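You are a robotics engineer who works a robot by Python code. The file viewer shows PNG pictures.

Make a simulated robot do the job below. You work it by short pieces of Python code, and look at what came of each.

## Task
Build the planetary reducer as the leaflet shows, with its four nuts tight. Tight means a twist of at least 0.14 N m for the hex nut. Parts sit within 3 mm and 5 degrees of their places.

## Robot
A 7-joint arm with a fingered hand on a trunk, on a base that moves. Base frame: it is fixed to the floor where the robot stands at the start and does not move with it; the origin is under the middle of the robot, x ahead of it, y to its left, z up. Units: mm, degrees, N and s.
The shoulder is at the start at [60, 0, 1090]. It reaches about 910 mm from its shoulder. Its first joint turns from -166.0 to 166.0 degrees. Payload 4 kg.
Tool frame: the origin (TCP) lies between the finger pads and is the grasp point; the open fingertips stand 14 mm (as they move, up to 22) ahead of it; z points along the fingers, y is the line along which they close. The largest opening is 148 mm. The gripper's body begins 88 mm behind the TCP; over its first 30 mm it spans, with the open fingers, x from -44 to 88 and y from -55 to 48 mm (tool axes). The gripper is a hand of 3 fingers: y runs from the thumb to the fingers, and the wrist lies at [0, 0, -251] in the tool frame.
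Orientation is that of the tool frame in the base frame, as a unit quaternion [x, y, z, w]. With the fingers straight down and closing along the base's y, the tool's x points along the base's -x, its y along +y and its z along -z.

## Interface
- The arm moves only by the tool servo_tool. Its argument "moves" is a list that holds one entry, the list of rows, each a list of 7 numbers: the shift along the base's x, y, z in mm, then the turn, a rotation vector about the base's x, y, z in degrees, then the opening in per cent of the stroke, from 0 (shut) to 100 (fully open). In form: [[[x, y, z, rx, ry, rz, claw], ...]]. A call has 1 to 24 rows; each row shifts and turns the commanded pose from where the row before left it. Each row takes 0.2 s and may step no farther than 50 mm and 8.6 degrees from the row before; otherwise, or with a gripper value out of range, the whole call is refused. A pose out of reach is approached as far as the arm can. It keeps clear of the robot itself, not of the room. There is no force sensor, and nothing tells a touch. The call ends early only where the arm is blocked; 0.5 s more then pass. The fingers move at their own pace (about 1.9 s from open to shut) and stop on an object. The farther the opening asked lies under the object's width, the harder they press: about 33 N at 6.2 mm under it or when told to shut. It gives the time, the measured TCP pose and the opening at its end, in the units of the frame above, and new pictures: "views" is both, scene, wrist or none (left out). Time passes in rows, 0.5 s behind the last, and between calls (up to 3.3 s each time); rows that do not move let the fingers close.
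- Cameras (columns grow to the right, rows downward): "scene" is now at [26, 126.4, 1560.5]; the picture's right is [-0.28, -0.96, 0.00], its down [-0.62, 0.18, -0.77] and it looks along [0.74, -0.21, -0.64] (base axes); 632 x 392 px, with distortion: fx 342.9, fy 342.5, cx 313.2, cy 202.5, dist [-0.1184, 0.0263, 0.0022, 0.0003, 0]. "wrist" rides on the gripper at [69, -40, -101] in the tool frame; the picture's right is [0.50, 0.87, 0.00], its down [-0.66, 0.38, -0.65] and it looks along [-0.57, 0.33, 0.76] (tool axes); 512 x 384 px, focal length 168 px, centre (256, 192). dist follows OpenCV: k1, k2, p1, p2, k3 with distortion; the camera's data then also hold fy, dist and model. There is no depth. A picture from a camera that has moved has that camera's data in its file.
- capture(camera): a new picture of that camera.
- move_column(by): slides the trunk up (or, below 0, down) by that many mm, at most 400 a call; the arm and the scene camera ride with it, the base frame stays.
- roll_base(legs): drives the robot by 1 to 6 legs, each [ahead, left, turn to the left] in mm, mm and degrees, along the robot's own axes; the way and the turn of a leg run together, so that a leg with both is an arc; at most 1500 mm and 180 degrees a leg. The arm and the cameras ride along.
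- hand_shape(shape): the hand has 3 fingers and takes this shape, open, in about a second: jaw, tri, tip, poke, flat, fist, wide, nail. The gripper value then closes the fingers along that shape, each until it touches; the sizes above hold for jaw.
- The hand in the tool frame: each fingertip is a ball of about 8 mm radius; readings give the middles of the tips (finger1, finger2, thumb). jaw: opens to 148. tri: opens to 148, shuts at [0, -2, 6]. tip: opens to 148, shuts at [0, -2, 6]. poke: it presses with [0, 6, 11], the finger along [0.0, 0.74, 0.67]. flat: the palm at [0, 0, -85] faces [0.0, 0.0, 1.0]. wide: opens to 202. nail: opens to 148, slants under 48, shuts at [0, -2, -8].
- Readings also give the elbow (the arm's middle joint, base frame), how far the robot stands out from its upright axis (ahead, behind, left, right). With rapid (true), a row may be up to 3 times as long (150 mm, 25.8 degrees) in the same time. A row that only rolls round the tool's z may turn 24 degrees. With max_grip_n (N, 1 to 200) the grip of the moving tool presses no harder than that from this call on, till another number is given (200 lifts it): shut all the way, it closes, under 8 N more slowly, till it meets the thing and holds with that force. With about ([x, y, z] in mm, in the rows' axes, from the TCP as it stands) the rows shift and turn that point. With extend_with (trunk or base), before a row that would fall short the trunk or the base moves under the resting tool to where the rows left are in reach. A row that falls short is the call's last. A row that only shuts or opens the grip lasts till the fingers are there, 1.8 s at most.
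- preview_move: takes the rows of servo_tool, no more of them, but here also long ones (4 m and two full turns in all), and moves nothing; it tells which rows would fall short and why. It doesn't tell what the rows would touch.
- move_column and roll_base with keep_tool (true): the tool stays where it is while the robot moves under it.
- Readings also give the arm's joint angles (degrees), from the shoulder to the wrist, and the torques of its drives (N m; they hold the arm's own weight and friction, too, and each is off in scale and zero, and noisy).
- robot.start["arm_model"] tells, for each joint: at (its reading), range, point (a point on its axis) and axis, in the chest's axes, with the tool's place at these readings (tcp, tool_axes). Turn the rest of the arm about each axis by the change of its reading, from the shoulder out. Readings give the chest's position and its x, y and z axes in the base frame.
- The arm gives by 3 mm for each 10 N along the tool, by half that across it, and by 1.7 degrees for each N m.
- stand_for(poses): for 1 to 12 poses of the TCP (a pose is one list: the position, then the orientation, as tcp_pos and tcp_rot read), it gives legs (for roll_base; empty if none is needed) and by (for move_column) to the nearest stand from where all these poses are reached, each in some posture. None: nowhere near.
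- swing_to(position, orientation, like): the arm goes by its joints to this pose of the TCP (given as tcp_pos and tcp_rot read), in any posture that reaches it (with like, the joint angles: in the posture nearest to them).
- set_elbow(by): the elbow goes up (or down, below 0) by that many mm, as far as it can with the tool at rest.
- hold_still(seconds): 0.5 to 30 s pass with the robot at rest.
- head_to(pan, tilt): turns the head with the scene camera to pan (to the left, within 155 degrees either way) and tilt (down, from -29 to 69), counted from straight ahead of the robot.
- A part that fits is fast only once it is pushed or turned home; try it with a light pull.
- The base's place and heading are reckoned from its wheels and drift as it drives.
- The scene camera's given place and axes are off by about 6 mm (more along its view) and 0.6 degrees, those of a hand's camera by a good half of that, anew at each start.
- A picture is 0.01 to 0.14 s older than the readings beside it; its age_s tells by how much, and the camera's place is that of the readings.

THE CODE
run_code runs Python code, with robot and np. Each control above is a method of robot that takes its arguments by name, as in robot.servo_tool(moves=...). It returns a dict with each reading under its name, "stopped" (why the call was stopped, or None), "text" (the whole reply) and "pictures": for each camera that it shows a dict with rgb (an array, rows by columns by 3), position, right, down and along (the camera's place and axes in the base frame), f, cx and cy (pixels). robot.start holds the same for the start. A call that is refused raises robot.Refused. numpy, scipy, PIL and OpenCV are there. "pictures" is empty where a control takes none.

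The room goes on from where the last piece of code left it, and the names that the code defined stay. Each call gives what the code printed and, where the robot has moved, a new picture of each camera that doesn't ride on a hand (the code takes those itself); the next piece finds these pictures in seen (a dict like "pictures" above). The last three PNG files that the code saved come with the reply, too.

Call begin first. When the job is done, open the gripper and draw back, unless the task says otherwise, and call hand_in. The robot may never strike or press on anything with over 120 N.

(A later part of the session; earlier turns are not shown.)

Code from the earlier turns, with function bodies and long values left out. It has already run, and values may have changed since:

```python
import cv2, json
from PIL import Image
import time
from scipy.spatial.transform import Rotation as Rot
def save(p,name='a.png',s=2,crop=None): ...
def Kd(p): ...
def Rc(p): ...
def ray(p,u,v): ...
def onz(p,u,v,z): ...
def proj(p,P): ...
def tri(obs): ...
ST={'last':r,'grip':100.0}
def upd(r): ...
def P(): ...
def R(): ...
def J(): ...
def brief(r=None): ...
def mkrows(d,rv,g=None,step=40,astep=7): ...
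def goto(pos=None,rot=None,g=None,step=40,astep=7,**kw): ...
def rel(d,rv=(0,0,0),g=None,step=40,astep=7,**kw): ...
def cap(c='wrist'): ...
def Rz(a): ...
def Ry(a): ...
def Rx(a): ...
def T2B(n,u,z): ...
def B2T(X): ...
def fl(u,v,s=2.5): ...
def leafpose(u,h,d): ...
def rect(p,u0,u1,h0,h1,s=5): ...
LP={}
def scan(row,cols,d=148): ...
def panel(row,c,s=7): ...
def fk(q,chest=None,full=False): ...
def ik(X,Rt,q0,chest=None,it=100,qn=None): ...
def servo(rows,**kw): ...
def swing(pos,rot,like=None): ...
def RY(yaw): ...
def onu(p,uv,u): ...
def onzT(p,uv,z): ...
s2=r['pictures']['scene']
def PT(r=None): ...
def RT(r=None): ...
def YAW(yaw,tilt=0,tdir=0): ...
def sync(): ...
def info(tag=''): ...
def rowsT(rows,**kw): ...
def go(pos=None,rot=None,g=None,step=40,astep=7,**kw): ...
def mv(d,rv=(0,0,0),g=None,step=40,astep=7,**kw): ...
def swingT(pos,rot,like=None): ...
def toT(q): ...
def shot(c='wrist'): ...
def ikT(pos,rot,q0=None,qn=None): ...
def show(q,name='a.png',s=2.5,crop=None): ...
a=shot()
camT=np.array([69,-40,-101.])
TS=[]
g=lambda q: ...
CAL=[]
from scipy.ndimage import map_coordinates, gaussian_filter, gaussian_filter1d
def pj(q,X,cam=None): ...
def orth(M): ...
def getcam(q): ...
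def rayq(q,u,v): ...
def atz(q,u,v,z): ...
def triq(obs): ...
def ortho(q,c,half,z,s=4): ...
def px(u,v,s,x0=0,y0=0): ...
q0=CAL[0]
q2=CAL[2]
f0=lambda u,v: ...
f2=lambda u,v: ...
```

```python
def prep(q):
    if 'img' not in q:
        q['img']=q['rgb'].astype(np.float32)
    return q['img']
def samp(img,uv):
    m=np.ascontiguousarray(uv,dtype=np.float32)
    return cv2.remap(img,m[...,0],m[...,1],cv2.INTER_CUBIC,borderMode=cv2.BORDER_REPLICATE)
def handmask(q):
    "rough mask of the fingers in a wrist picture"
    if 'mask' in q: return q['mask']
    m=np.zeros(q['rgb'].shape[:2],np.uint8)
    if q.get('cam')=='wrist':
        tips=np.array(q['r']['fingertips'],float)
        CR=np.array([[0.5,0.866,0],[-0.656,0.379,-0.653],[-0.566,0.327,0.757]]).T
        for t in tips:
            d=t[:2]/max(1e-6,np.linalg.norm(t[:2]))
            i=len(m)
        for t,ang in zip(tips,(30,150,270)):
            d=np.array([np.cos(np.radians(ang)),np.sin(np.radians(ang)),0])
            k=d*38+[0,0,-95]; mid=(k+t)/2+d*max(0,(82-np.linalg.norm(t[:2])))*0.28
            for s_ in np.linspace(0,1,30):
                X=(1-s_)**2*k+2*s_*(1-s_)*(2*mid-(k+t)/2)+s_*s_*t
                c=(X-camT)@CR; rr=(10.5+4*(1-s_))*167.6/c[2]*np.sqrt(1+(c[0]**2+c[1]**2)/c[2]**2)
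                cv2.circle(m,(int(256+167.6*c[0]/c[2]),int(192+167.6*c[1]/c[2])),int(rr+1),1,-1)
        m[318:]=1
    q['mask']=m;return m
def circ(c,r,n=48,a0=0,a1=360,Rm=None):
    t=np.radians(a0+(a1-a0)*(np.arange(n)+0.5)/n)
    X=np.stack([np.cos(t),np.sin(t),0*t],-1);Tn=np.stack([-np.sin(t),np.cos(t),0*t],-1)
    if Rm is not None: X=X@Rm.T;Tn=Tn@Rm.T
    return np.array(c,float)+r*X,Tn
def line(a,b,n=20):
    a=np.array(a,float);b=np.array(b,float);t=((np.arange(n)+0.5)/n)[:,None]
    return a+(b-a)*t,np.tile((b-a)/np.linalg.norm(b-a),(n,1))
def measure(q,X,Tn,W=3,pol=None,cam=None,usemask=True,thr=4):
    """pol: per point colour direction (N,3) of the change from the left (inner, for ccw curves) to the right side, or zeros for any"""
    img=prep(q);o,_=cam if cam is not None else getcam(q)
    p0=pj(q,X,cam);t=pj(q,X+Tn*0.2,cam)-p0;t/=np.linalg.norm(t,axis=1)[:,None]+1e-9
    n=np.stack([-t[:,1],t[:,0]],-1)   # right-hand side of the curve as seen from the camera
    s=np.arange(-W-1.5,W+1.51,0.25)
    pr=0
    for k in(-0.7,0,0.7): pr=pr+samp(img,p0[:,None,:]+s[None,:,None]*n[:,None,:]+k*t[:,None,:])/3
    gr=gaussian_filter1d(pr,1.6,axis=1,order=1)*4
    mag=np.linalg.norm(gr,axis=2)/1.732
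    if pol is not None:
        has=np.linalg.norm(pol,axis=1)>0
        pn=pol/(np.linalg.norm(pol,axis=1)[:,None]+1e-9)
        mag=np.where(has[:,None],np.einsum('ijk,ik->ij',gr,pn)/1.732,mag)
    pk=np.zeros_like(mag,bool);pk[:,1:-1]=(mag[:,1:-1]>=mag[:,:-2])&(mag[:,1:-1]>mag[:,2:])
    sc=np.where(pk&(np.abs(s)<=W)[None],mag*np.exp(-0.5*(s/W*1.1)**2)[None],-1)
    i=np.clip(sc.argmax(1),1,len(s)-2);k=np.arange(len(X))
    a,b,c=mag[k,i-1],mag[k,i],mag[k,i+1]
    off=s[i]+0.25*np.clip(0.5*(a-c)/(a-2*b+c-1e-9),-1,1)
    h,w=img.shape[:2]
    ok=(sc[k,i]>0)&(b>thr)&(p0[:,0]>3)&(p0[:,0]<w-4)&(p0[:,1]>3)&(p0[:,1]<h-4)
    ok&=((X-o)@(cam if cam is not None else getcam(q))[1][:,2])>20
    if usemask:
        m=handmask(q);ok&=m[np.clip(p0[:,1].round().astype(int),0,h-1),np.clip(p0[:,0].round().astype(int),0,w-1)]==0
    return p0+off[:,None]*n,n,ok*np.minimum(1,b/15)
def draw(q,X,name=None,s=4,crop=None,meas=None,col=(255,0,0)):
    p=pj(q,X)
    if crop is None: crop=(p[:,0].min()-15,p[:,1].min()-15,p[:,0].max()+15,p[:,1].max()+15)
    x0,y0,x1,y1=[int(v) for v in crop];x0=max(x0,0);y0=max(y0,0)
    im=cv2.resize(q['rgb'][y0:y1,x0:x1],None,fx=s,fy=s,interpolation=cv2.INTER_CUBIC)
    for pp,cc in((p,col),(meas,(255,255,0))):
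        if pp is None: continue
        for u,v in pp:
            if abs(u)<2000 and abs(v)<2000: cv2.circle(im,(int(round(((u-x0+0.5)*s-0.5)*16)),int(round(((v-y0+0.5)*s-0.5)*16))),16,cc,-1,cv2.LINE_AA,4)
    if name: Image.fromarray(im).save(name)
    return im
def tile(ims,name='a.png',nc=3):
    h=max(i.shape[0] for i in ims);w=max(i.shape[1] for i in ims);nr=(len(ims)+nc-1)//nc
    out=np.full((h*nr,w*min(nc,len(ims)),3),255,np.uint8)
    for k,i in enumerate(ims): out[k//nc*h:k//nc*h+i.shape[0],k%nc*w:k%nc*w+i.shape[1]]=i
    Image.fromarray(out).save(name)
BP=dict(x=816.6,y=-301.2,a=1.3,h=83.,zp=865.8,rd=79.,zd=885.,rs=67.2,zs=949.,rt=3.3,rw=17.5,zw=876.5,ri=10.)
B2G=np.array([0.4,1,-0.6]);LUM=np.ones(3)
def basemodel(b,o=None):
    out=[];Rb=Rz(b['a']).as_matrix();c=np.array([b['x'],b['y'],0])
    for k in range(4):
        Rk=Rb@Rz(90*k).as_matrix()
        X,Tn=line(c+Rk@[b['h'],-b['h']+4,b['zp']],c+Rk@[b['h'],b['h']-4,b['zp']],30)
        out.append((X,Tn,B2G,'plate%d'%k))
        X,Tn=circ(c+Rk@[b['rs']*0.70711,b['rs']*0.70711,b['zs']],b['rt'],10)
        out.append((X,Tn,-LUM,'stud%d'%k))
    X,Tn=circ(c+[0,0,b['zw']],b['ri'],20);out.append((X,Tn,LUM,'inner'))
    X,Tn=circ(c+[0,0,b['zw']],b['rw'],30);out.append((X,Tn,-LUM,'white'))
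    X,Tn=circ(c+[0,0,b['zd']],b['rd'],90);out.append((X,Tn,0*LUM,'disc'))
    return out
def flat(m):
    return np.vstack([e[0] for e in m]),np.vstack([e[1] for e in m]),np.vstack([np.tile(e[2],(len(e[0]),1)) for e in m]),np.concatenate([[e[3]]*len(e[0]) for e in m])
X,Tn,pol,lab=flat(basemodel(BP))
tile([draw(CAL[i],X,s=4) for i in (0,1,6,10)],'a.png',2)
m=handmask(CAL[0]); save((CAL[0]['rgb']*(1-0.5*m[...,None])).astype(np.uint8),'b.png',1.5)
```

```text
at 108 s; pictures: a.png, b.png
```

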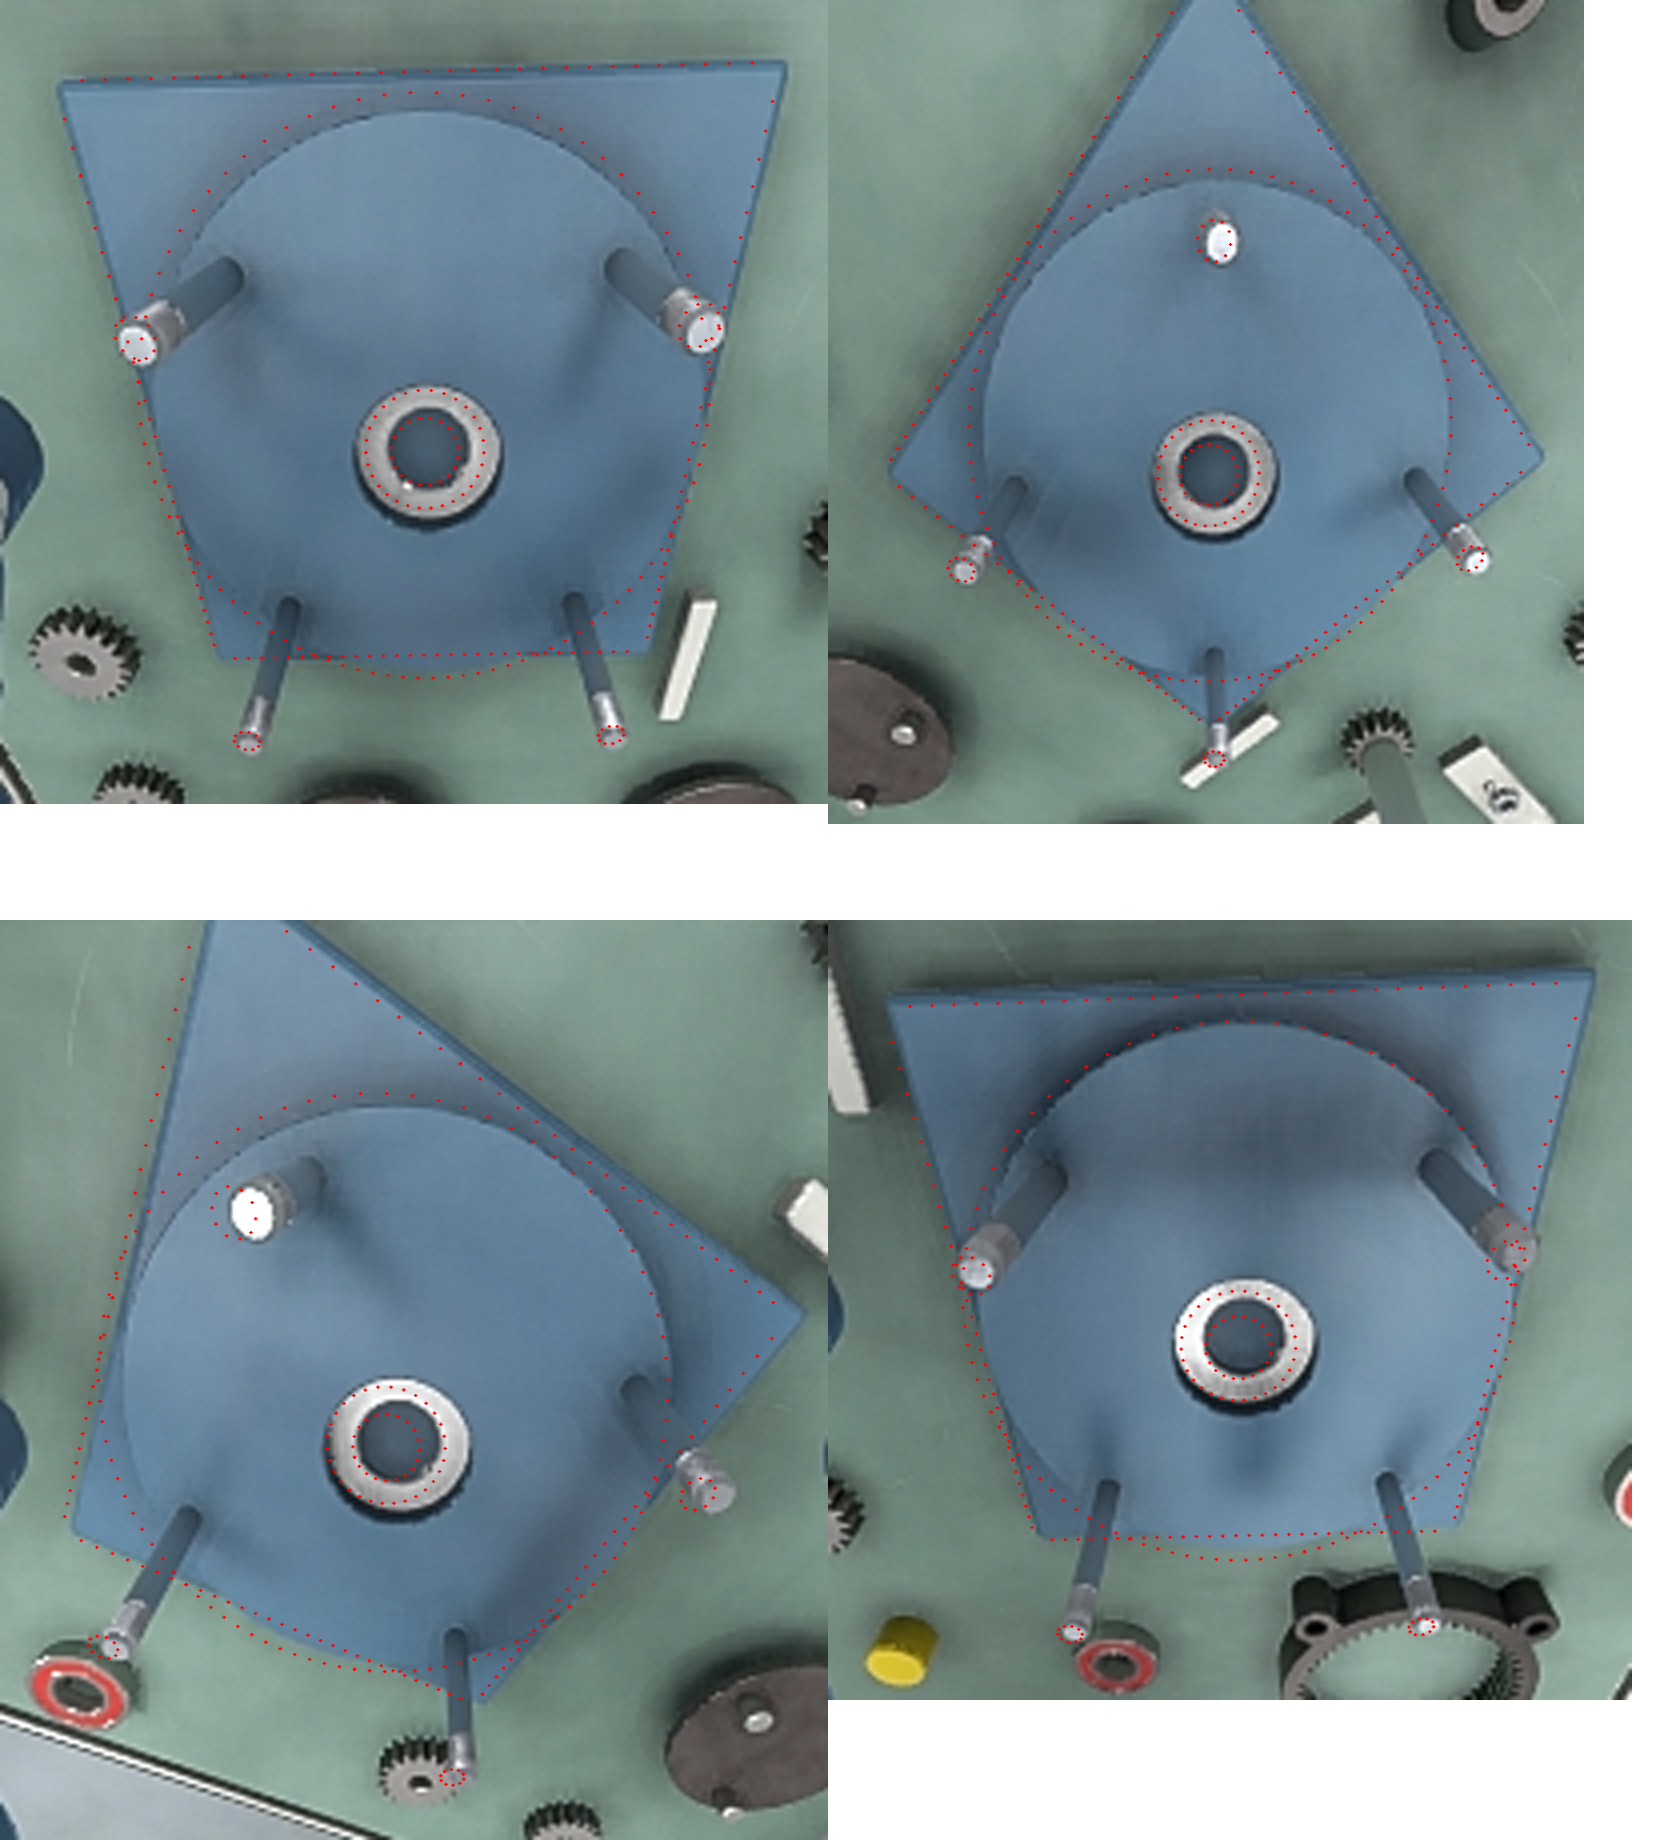

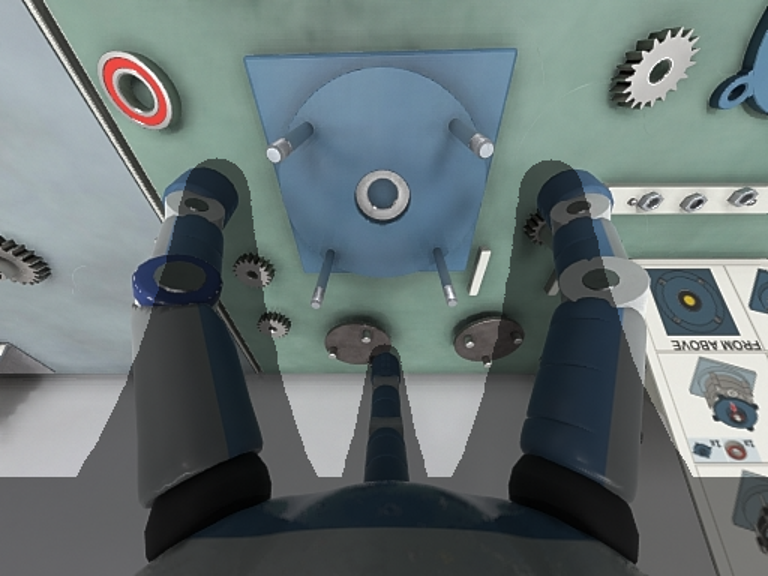

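```python
# nominal camera rotation in the tool frame
CR0=orth(np.mean([q['R'].inv().as_matrix()@Rc(q) for q in CAL+TS],0)); print(CR0.T.round(4))
print(np.mean([q['R'].inv().apply(q['position']-q['tcp']) for q in CAL],0),np.std([q['R'].inv().apply(q['position']-q['tcp']) for q in CAL],0))
MT={'t':camT.copy(),'R':CR0.copy()}
def readpose(q):
    "tool pose from the readings of a wrist picture"
    Rt=orth(0.7*orth(Rc(q))@CR0.T+0.3*q['R'].as_matrix())
    return 0.5*(q['tcp']+q['position']-Rt@camT),Rt
def camof(t,Rt,mt=None):
    mt=mt or MT; return t+Rt@mt['t'],Rt@mt['R']
def rv2m(v): return cv2.Rodrigues(np.radians(np.array(v,float)))[0]
def gn(fun,x0,it=4,eps=1e-3,cols=None):
    x=np.array(x0,float)
    for k in range(it):
        r=fun(x);Jm=np.stack([(fun(x+eps*e)-r)/eps for e in np.eye(len(x))],1)
        dx=np.linalg.lstsq(Jm,-r,rcond=None)[0];x=x+dx
        if np.abs(dx).max()<1e-3: break
    return x,Jm
def bundle(views,model,par,free,Ws=(5,3,2,1.5),mount=False,sp=0.7,sr=0.1,se=0.35,fixcam=False,verbose=True,prior=None):
    par=dict(par);nv=len(views);nf=len(free)
    D=np.zeros((nv,6));mt=np.zeros(6);par0=dict(par)
    base=[]
    for q in views:
        if fixcam or q['cam']!='wrist': base.append(getcam(q))
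        else: base.append(readpose(q))
    def camv(i,d,mt):
        q=views[i]
        if fixcam or q['cam']!='wrist': return base[i][0]+d[:3],rv2m(d[3:])@base[i][1]
        return camof(base[i][0]+d[:3],rv2m(d[3:])@base[i][1],{'t':MT['t']+mt[:3],'R':rv2m(mt[3:])@MT['R']})
    if not fixcam:
        for i,q in enumerate(views):
            if 'D' in q: D[i]=q['D']
    for W in Ws:
        for inner in range(2):
            Hs=np.zeros((nv*6+6+nf,)*2);gs=np.zeros(len(Hs));stats=[]
            for i,q in enumerate(views):
                cam=camv(i,D[i],mt);o=cam[0]
                X,Tn,pol,lab=flat(model(par,o))
                if inner==0: q['_m']=measure(q,X,Tn,W,pol,cam)
                m,n,w=q['_m']
                f=lambda X,c:np.sum((pj(q,X,c)-m)*n,1)
                r=f(X,cam);w2=w/(1+(r/max(0.35,W/4))**2)/se**2*0.4
                Jm=np.zeros((len(r),12+nf));e=1e-2
                if not fixcam:
                    for k in range(6):
                        Jm[:,k]=(f(X,camv(i,D[i]+e*np.eye(6)[k],mt))-r)/e
                        if mount: Jm[:,6+k]=(f(X,camv(i,D[i],mt+e*np.eye(6)[k]))-r)/e
                for k,nm in enumerate(free):
                    p2=dict(par);p2[nm]+=e;Jm[:,12+k]=(f(flat(model(p2,o))[0],cam)-r)/e
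                idx=np.r_[i*6:i*6+6,nv*6:nv*6+6+nf]
                Hs[np.ix_(idx,idx)]+=Jm.T@(Jm*w2[:,None]);gs[idx]+=Jm.T@(w2*r)
                s_=np.array([sp]*3+[sr]*3) if q['cam']=='wrist' or fixcam else np.array([6]*3+[0.7]*3)
                Hs[range(i*6,i*6+6),range(i*6,i*6+6)]+=1/s_**2;gs[i*6:i*6+6]+=D[i]/s_**2
                q['_r']=(r,w,lab);stats.append(((w>0).sum(),np.median(np.abs(r[w>0])) if (w>0).any() else 0))
            k=np.arange(nv*6,nv*6+6);s_=np.array([4]*3+[0.5]*3);Hs[k,k]+=1/s_**2;gs[k]+=mt/s_**2
            k=np.arange(nv*6+6,len(gs));Hs[k,k]+=1/5.**2
            for kk,nm in enumerate(free):
                if prior and nm in prior:
                    j=nv*6+6+kk;Hs[j,j]+=1/prior[nm]**2;gs[j]+=(par[nm]-par0[nm])/prior[nm]**2
            dx=-np.linalg.solve(Hs,gs)
            D+=dx[:nv*6].reshape(nv,6);mt+=dx[nv*6:nv*6+6]
            for k,nm in enumerate(free): par[nm]+=dx[nv*6+6+k]
    sd=np.sqrt(np.diag(np.linalg.inv(Hs)))
    if not fixcam:
        for i,q in enumerate(views):
            q['fit']=camv(i,D[i],mt);q['D']=D[i].copy();q['sd']=sd[i*6:i*6+6]
            if q['cam']=='wrist': q['tool']=(base[i][0]+D[i,:3],rv2m(D[i,3:])@base[i][1])
    if mount: MT['t']=MT['t']+mt[:3];MT['R']=rv2m(mt[3:])@MT['R']
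    if verbose:
        print(' '.join('%s=%.2f(%.2f)'%(nm,par[nm],sd[nv*6+6+k]) for k,nm in enumerate(free)),'| n,med',np.mean(stats,0))
        if mount: print('mount',MT['t'],Rot.from_matrix(MT['R']@CR0.T).as_rotvec(degrees=True),'sd',sd[nv*6:nv*6+6])
    return par
BP.update(rd=76,rw=21,ri=11.5)
t0=time.time()
def bm1(b,o): return [e for e in basemodel(b) if e[3][:4] in('plat','inne','whit')]
BP=bundle(CAL,bm1,BP,['x','y','a','h','zp','rw','zw','ri'],Ws=(7,5,3),mount=True)
BP=bundle(CAL,basemodel,BP,['x','y','a','h','zp','rw','zw','ri','rd','zd','rs','zs','rt'],Ws=(3,2,1.5,1.5),mount=True)
print(time.time()-t0)
print(np.array([q['D'] for q in CAL]))
X,Tn,pol,lab=flat(basemodel(BP))
tile([draw(CAL[i],X,s=4,meas=CAL[i]['_m'][0][CAL[i]['_m'][2]>0]) for i in (0,1,6,10)],'a.png',2)
```

```text
[[ 0.5   0.87 -0.  ]
 [-0.66  0.38 -0.65]
 [-0.57  0.33  0.76]]
[ 69.03 -39.76 -99.56] [0.98 1.11 0.88]
x=817.09(0.18) y=-301.15(0.18) a=1.32(0.49) h=85.45(0.60) zp=863.74(2.74) rw=20.73(0.15) zw=873.48(2.73) ri=12.76(0.10) | n,med [148.2   0.2]
mount [  69.36  -41.59 -101.05] [ 0.16 -0.1   0.01] sd [0.69 0.73 2.79 0.07 0.07 0.49]
x=817.13(0.17) y=-301.14(0.17) a=1.33(0.49) h=85.14(0.56) zp=864.48(2.19) rw=21.01(0.15) zw=873.70(2.18) ri=12.78(0.10) rd=77.61(0.51) zd=882.39(2.16) rs=67.91(0.45) zs=950.29(2.12) rt=2.96(0.03) | n,med [262.2    0.15]
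mount [  69.36  -41.35 -101.04] [ 0.18 -0.17 -0.01] sd [0.61 0.68 2.33 0.04 0.05 0.49]
5.471679925918579
[[ 0.21  0.55  0.01  0.02  0.   -0.02]
 [ 0.41  0.48  0.1   0.03 -0.01 -0.03]
 [-0.51 -0.07  0.36  0.01  0.03 -0.03]
 [-0.03  0.03 -0.1  -0.01  0.   -0.01]
 [ 0.22 -0.22  0.01 -0.03  0.04  0.05]
 [ 0.22 -0.37  0.27 -0.   -0.   -0.04]
 [-0.4  -0.31  0.39  0.    0.03  0.01]
 [ 0.35  0.14 -0.24  0.03 -0.05  0.04]
 [-0.17  0.06 -0.45 -0.05  0.02  0.03]
 [-0.16  0.95 -0.43  0.07  0.02 -0.02]
 [-0.23 -0.2   0.38 -0.01  0.04 -0.04]
 [-0.18  0.16  0.2  -0.02  0.02  0.01]
 [ 0.69 -0.46  0.13  0.02  0.    0.03]
 [ 0.16 -0.59  0.3  -0.01  0.03  0.07]
 [-0.1  -0.36 -0.36  0.02  0.03 -0.03]
 [-0.25  0.08 -0.24  0.05  0.02 -0.01]
 [ 0.03  0.11 -0.98  0.   -0.03 -0.03]
 [ 0.27  0.38  0.05 -0.03 -0.01 -0.01]
 [-0.09 -0.55  0.43  0.02  0.04  0.02]
 [-0.45  0.18  0.19  0.03  0.02  0.02]]
at 108 s; pictures: a.png
```

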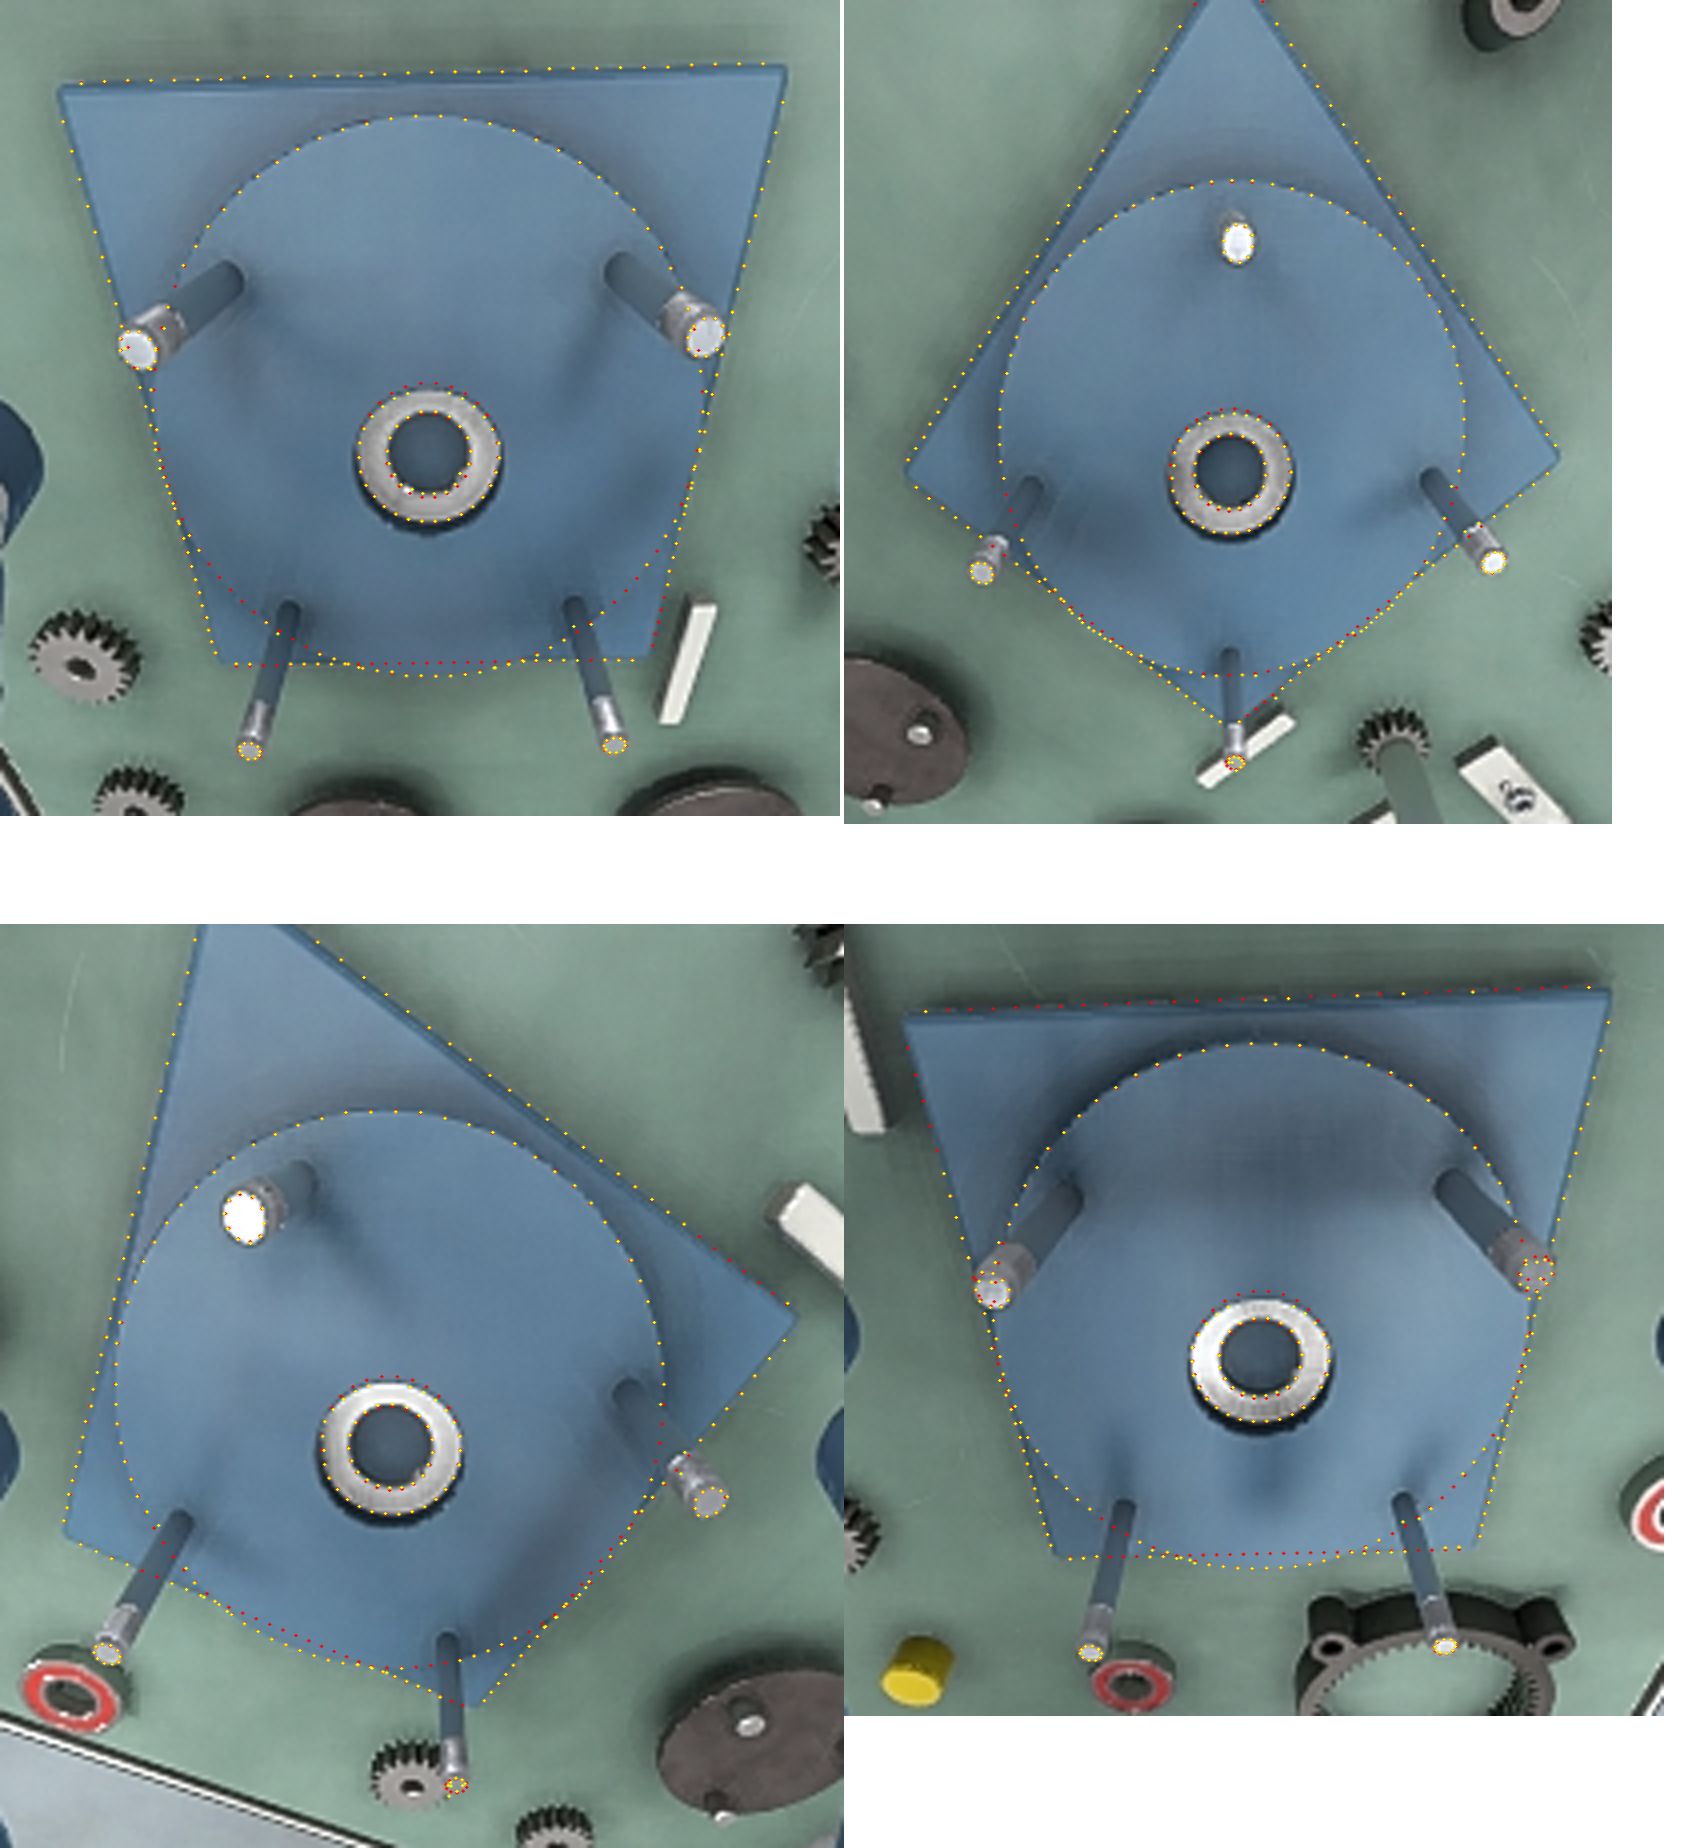

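```python
TS0=[a]+TS
bundle(TS0,basemodel,BP,[],Ws=(3,2,1.5))
prev=None
for q in TS0:
    t,Rt=q['tool'];x,RR=fk(q['J'],(np.array(q['r']['chest position']),np.array(q['r']['chest axes']).T))
    print('true-cmd',(t-q['cp']).round(2),Rot.from_matrix(Rt@q['cR'].as_matrix().T).as_rotvec(degrees=True).round(2),'tcp',(q['tcp']-t).round(2),'cam',(q['position']-Rt@camT-t).round(2),'fk',(B2T(x)-t).round(2),q['sd'][:3])
for S in (CAL,TS0):
  E=np.array([np.r_[q['tcp']-q['tool'][0],q['position']-q['tool'][1]@camT-q['tool'][0],B2T(fk(q['J'],(np.array(q['r']['chest position']),np.array(q['r']['chest axes']).T))[0])-q['tool'][0]] for q in S]);print(E.mean(0),E.std(0))
print(np.array([np.r_[q['tool'][0]-q['cp'],Rot.from_matrix(q['tool'][1]@q['cR'].as_matrix().T).as_rotvec(degrees=True)] for q in CAL]))
```

```text
| n,med [285.46   0.15]
true-cmd [ 1.48 -3.74 -3.3 ] [-0.25  0.39  0.08] tcp [-0.29 -1.5   0.6 ] cam [ 1.26  0.5  -1.34] fk [-1.54 -0.58  0.45] [0.16 0.18 0.17]
true-cmd [ 0.85 -1.71 -1.7 ] [-0.24  0.21  0.08] tcp [-0.23  0.16  0.1 ] cam [ 0.54  0.79 -0.29] fk [-1.06 -0.23  0.39] [0.16 0.18 0.17]
true-cmd [ 0.13 -2.13 -0.9 ] [-0.26  0.1   0.09] tcp [-0.4   0.24  0.1 ] cam [ 1.83 -0.44 -0.94] fk [-1.2  -0.2  -0.17] [0.17 0.18 0.18]
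true-cmd [-1.76 -1.05 -0.18] [-0.23  0.23  0.1 ] tcp [-0.62  0.82  1.08] cam [ 0.04 -0.85 -0.24] fk [-1.04 -0.63  0.7 ] [0.17 0.18 0.17]
true-cmd [-1.3  -0.58 -0.93] [-0.25  0.12  0.09] tcp [-0.44 -0.49 -1.17] cam [ 0.73  0.28 -1.93] fk [-1.35 -0.25  0.36] [0.16 0.18 0.18]
true-cmd [-0.34  0.03 -0.34] [-0.25  0.3   0.1 ] tcp [-0.27  0.41  1.24] cam [ 0.13  0.57 -1.47] fk [-1.8  -1.31  0.12] [0.16 0.18 0.17]
true-cmd [-1.19 -0.54  0.69] [-0.26  0.11  0.11] tcp [ 0.06 -1.07  0.51] cam [ 1.17  1.36 -1.15] fk [-1.57 -1.08  0.1 ] [0.17 0.18 0.18]
true-cmd [-1.02  0.11  0.12] [-0.19  0.37  0.12] tcp [-0.22 -0.77  0.88] cam [ 0.56  0.95 -0.63] fk [-0.95 -0.85  0.62] [0.16 0.18 0.17]
true-cmd [-0.56  0.57  1.48] [-0.2   0.    0.12] tcp [-1.13  0.08  0.82] cam [ 0.4   0.32 -1.78] fk [-1.09 -1.04  0.28] [0.17 0.19 0.18]
true-cmd [0.1  1.24 0.9 ] [-0.24  0.33  0.11] tcp [-0.77 -0.59  1.2 ] cam [ 1.14  0.7  -1.66] fk [-1.18  0.09  0.73] [0.16 0.18 0.17]
true-cmd [0.14 0.27 0.66] [-0.25  0.1   0.12] tcp [-0.24  0.67  1.64] cam [ 1.16  0.01 -0.91] fk [-0.71 -0.72  1.1 ] [0.17 0.18 0.18]
true-cmd [-0.29  1.63 -0.91] [-0.26  0.27  0.09] tcp [-0.96  0.16  1.11] cam [ 0.12  1.29 -0.86] fk [-1.28 -0.94  0.45] [0.16 0.18 0.17]
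true-cmd [ 0.36  0.63 -1.2 ] [-0.28  0.08  0.14] tcp [-0.45 -0.1   1.4 ] cam [ 1.29  0.68 -0.71] fk [-0.91 -0.27  0.67] [0.17 0.18 0.18]
[-0.41 -0.33  0.71  0.39  0.35 -0.71 -0.52 -0.57  0.84] [0.52 0.46 0.58 0.43 0.63 0.52 0.39 0.43 0.28]
[-0.46 -0.15  0.73  0.8   0.47 -1.07 -1.21 -0.62  0.45] [0.32 0.66 0.71 0.53 0.6  0.52 0.29 0.41 0.32]
[[-1.37  1.35 -0.09  0.26  0.08  0.14]
 [ 1.37 -2.1  -1.42 -0.01  0.09  0.02]
 [ 1.31  1.47 -2.17  0.32  0.05 -0.05]
 [ 0.21  0.14  0.22  0.2  -0.4  -0.17]
 [ 0.17  2.53 -0.15  0.04  0.37 -0.08]
 [ 0.36 -1.36 -1.57 -0.05  0.09  0.2 ]
 [ 2.06 -0.29 -1.09 -0.08  0.12 -0.15]
 [ 0.5   1.3  -0.92 -0.06 -0.23 -0.08]
 [-0.6  -2.11  1.03  0.05  0.13  0.41]
 [-0.48 -0.2  -2.63  0.16 -0.17 -0.08]
 [ 0.28  1.16 -2.64 -0.2   0.23 -0.33]
 [-0.45 -0.5   0.69  0.06 -0.13  0.12]
 [ 0.17  1.29 -1.21  0.02  0.23  0.11]
 [ 0.55 -0.14  0.75  0.32 -0.35 -0.23]
 [ 2.12  1.01 -1.73 -0.02  0.21  0.43]
 [-0.8   1.04 -0.6  -0.15 -0.   -0.  ]
 [ 0.25 -0.87 -0.25  0.06  0.32  0.02]
 [-0.1   0.47 -2.06  0.08 -0.03 -0.08]
 [ 1.1   1.12 -1.41 -0.03  0.28 -0.05]
 [ 0.71 -0.65  2.61  0.29 -0.3   0.03]]
at 108 s; pictures: none, as the robot has not moved
```

```python
def loc(q,Ws=(3,2,1.5)):
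    bundle([q],WORLD,BP,[],Ws=Ws,verbose=False); return q['tool']
WORLD=basemodel
sync(); go([820,-301,985],YAW(0)); q=shot(); t,Rt=loc(q)
for d,n in [([0,0,0],1),([0,0,0],3),([0.3,0,0],1),([0.3,0,0],1),([-0.3,0,0],1),([0,0.5,0],1),([0,-0.5,0],1),([0,0,-0.5],1),([1,0,0],1),([0,1,0],1),([0,0,1],1),([-1,0,0],1),([0,-2,0],1),([2,0,0],1),([0,0,-2],1),([0,0,-1],4),([0,0,1],4),([0,0,-4],1),([0,0,4],1),([0,0,-1],10),([0,0,1],10),([0,0,-0.5],20),([0,0,0.5],20)]:
    rowsT([d+[0,0,0,100]]*n); q=shot(); t2,R2=loc(q)
    print(d,n,'err',(t2-t-np.array(d)*n).round(2),Rot.from_matrix(R2@Rt.T).as_rotvec(degrees=True).round(2),'read',(readpose(q)[0]-t2).round(2)); t,Rt=t2,R2
```

```text
[0, 0, 0] 1 err [0.09 0.27 0.08] [ 0.   -0.02 -0.07] read [ 0.47  0.65 -0.47]
[0, 0, 0] 3 err [ 0.08 -0.03  0.19] [-0.01 -0.04 -0.03] read [ 0.52  0.59 -0.44]
[0.3, 0, 0] 1 err [-0.31 -0.01 -0.  ] [-0.   -0.01 -0.01] read [ 0.54  0.6  -0.44]
[0.3, 0, 0] 1 err [-0.04  0.99 -0.18] [0.01 0.02 0.01] read [ 0.4  -0.53  0.56]
[-0.3, 0, 0] 1 err [0.42 0.14 0.71] [-0.03 -0.02  0.  ] read [ 0.42  0.2  -0.4 ]
[0, 0.5, 0] 1 err [ 0.33  0.43 -0.16] [ 0.04  0.02 -0.03] read [-0.67  0.02 -0.42]
[0, -0.5, 0] 1 err [-0.09 -0.32 -0.23] [-0.02 -0.02  0.03] read [ 0.5   0.79 -0.33]
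[0, 0, -0.5] 1 err [-0.02 -0.    0.48] [-0.01  0.01 -0.01] read [ 0.46  0.76 -0.37]
[1, 0, 0] 1 err [ 0.67 -0.24 -0.09] [-0.01 -0.01 -0.  ] read [ 0.28  0.21 -0.47]
[0, 1, 0] 1 err [ 0.4  -0.01 -0.25] [ 0.    0.02 -0.02] read [0.65 0.7  0.25]
[0, 0, 1] 1 err [-0.86  0.31 -0.3 ] [ 0.03 -0.    0.05] read [0.05 0.88 0.25]
[-1, 0, 0] 1 err [-0.03  0.18  0.64] [ 0.02 -0.04 -0.02] read [0.07 0.03 0.13]
[0, -2, 0] 1 err [-0.23  0.11 -0.17] [-0.01  0.03  0.02] read [-0.45  0.05  0.04]
[2, 0, 0] 1 err [-0.26 -0.21 -0.27] [ 0.    0.01 -0.04] read [ 0.6  -0.27 -0.31]
[0, 0, -2] 1 err [0.25 0.13 0.73] [-0.06  0.03  0.03] read [ 0.07  0.55 -1.29]
[0, 0, -1] 4 err [0.22 0.06 0.34] [ 0.06 -0.01 -0.01] read [-0.1   0.41 -0.86]
[0, 0, 1] 4 err [ 0.26 -0.27  0.1 ] [-0.02 -0.01 -0.01] read [ 0.03 -0.2  -0.71]
[0, 0, -4] 1 err [ 0.17  0.11 -0.42] [-0.01  0.07  0.02] read [ 0.07 -0.42 -0.31]
[0, 0, 4] 1 err [-1.57 -0.99 -0.19] [-0.   -0.06  0.  ] read [ 0.36  0.12 -0.38]
[0, 0, -1] 10 err [ 0.4   0.5  -1.72] [-0.03  0.05 -0.  ] read [-0.62  0.72  1.11]
[0, 0, 1] 10 err [0.76 0.44 1.97] [ 0.   -0.09  0.01] read [0.15 1.07 0.57]
[0, 0, -0.5] 20 err [ 0.2  -0.43 -1.17] [ 0.04  0.05 -0.02] read [-1.07 -0.41  0.33]
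[0, 0, 0.5] 20 err [0.12 0.28 0.77] [0.01 0.01 0.01] read [ 0.95 -0.33  0.2 ]
at 132 s; pictures: scene
```

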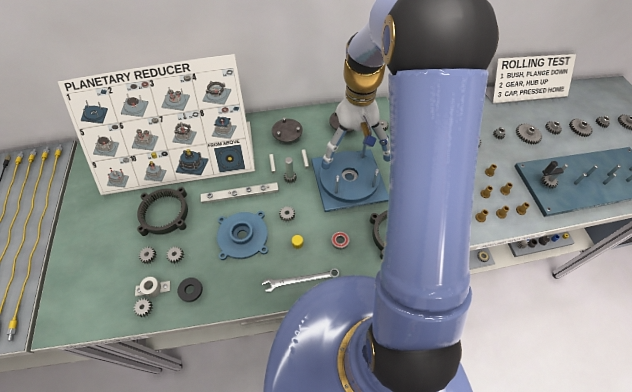

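```python
save(LP[2,3]['rgb'][::-1,::-1],'a.png',3)
sc=toT(seen['scene']); sc['cam']='scene'
s2T=toT(s2);s2T['cam']='scene'
PP={}
for k,(u,v,z) in {'ringA':(406,522,880),'pl1':(367,634,867),'pl2':(436,634,867),'pl3':(356,767,867),'pl4':(717,532,867),'pl5':(955,310,867),'seal':(474,721,862),'cover':(603,579,880),'cap':(743,600,875),'brg1':(851,597,867),'brg2':(1040,472,867),'ringB':(998,578,880),'sun':(724,443,862),'carA':(718,324,875),'carB':(861,302,875),'base':(875,437,874),'nut1':(524,488,868),'nut2':(586,483,868),'nut3':(622,474,868),'nut4':(658,469,868)}.items():
    PP[k]=atz(s2T,*px(u,v,2.5),z);print(k,PP[k])
```

```text
ringA [800.17 187.65 880.  ]
pl1 [688.79 224.83 867.  ]
pl2 [677.65 157.63 867.  ]
pl3 [560.67 227.12 867.  ]
pl4 [ 740.91 -119.32  867.  ]
pl5 [ 994.94 -440.48  867.  ]
seal [588.26 122.88 862.  ]
cover [701.33  -5.55 880.  ]
cap [ 658.86 -132.92  875.  ]
brg1 [ 647.62 -234.35  867.  ]
brg2 [ 752.97 -461.22  867.  ]
ringB [ 635.76 -373.96  880.  ]
sun [ 851.55 -141.86  862.  ]
carA [1013.19 -158.39  875.  ]
carB [1018.89 -329.99  875.  ]
base [ 822.27 -299.12  874.  ]
nut1 [827.92  70.28 868.  ]
nut2 [822.39   6.01 868.  ]
nut3 [826.86 -31.74 868.  ]
nut4 [826.36 -69.3  868.  ]
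at 132 s; pictures: a.png
```

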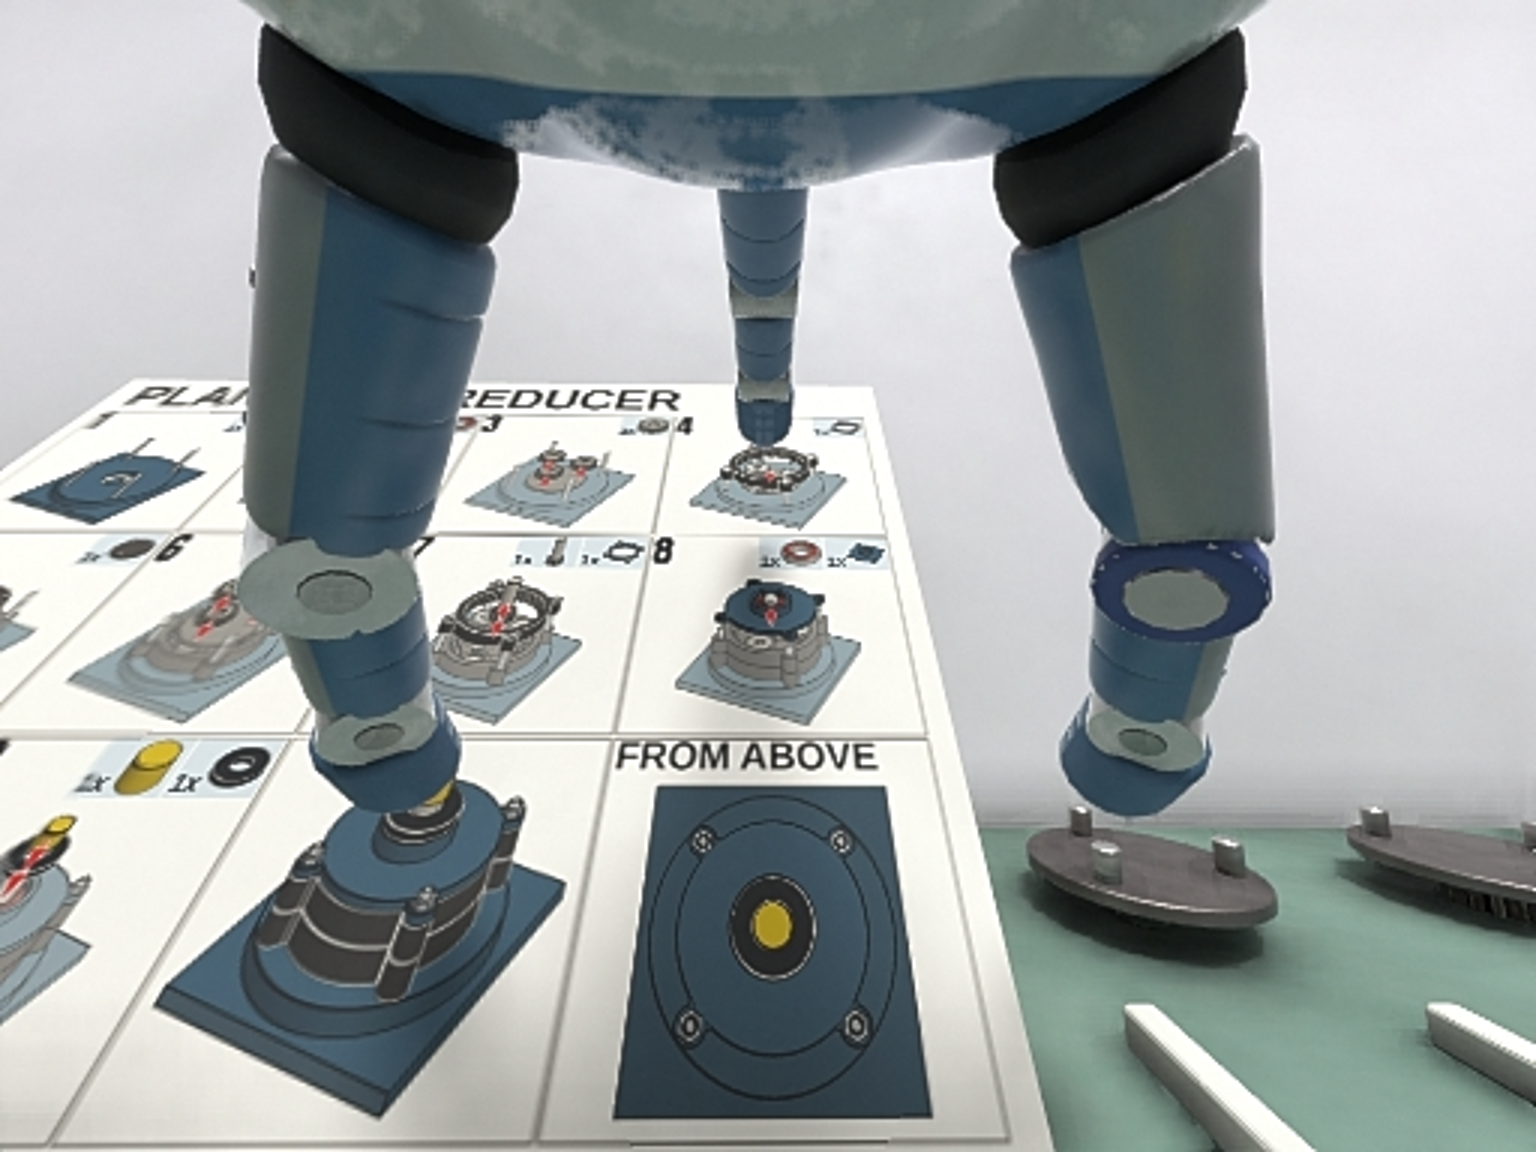

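```python
print(sc['position'])
sync(); go([800,-280,1100],YAW(0))
Xh=np.array([620,-125,1330.])
print(ikT(Xh,YAW(0)))
go(Xh,YAW(0)); info()
r=upd(robot.head_to(pan=0,tilt=35))
HS={}
ims=[]
for sh in ('tri','nail'):
    upd(robot.hand_shape(shape=sh)); ST['grip']=100
    for g_ in (100,70,50,30,15,0):
        rowsT([[0,0,0,0,0,0,g_]]); r=ST['last']; print(sh,g_,r['gripper_width'],r['fingertips'],r['clock'])
        HS[sh,g_]=(shot(),shot('scene'))
        q=HS[sh,g_][1];c=pj(q,Xh+[0,0,50])
        ims.append(cv2.resize(q['rgb'][int(c[1])-70:int(c[1])+75,int(c[0])-80:int(c[0])+80],None,fx=2.5,fy=2.5,interpolation=cv2.INTER_CUBIC))
tile(ims,'a.png',4)
tile([HS[k][0]['rgb'] for k in HS],'b.png',4)
```

```text
[ 307.35 -106.92 1600.4 ]
(array([ -8.98, -10.43,  12.85,  90.96,   2.33,  99.19, -38.28]), np.float64(0.0001182411086021462))
 t 136.0 cmd [ 620. -125. 1330.] err [-2.3  0.3  0.4] rot err [ 0.    0.   -0.14] w 147.8 J [-8.5, -10.7, 13.3, 91.1, 2.5, 99.3, -38.1] cz 1155.3
tri 100 147.8 [[71.0, 41.3, 6.8], [-71.8, 41.6, 6.7], [0.4, -82.2, 6.9]] 138.4
tri 70 101.0 [[52.3, 30.5, 6.4], [-51.9, 30.2, 4.9], [0.8, -59.8, 5.6]] 140.0
tri 50 69.2 [[36.0, 21.5, 6.1], [-36.0, 21.5, 5.6], [-0.2, -43.4, 6.1]] 141.3
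tri 30 44.5 [[26.1, 15.0, 6.1], [-26.3, 15.1, 5.9], [-0.1, -30.4, 5.6]] 142.6
tri 15 19.8 [[12.6, 7.7, 5.5], [-12.7, 7.4, 5.9], [-0.2, -17.3, 5.2]] 143.9
tri 0 0.1 [[5.9, 3.5, 6.0], [-6.0, 4.0, 5.8], [0.1, -5.6, 6.2]] 145.2
nail 100 147.0 [[70.8, 40.7, 6.1], [-70.8, 41.2, 5.9], [0.2, -82.4, 4.9]] 146.7
nail 70 102.7 [[51.3, 29.0, 6.1], [-51.6, 29.6, 6.3], [-0.3, -59.7, 6.0]] 148.2
nail 50 73.9 [[38.1, 21.7, 5.6], [-38.8, 23.2, 5.6], [0.1, -45.6, 6.9]] 149.5
nail 30 38.2 [[20.6, 12.2, -11.0], [-21.3, 11.8, -10.4], [-0.3, -29.3, -6.4]] 150.8
nail 15 20.9 [[16.0, 7.8, -7.8], [-16.0, 8.9, -8.0], [-0.8, -19.2, -8.3]] 152.4
nail 0 0.0 [[5.2, 4.8, -7.9], [-5.8, 3.8, -7.9], [0.7, -6.6, -8.1]] 153.7
at 154 s; pictures: scene, a.png
```

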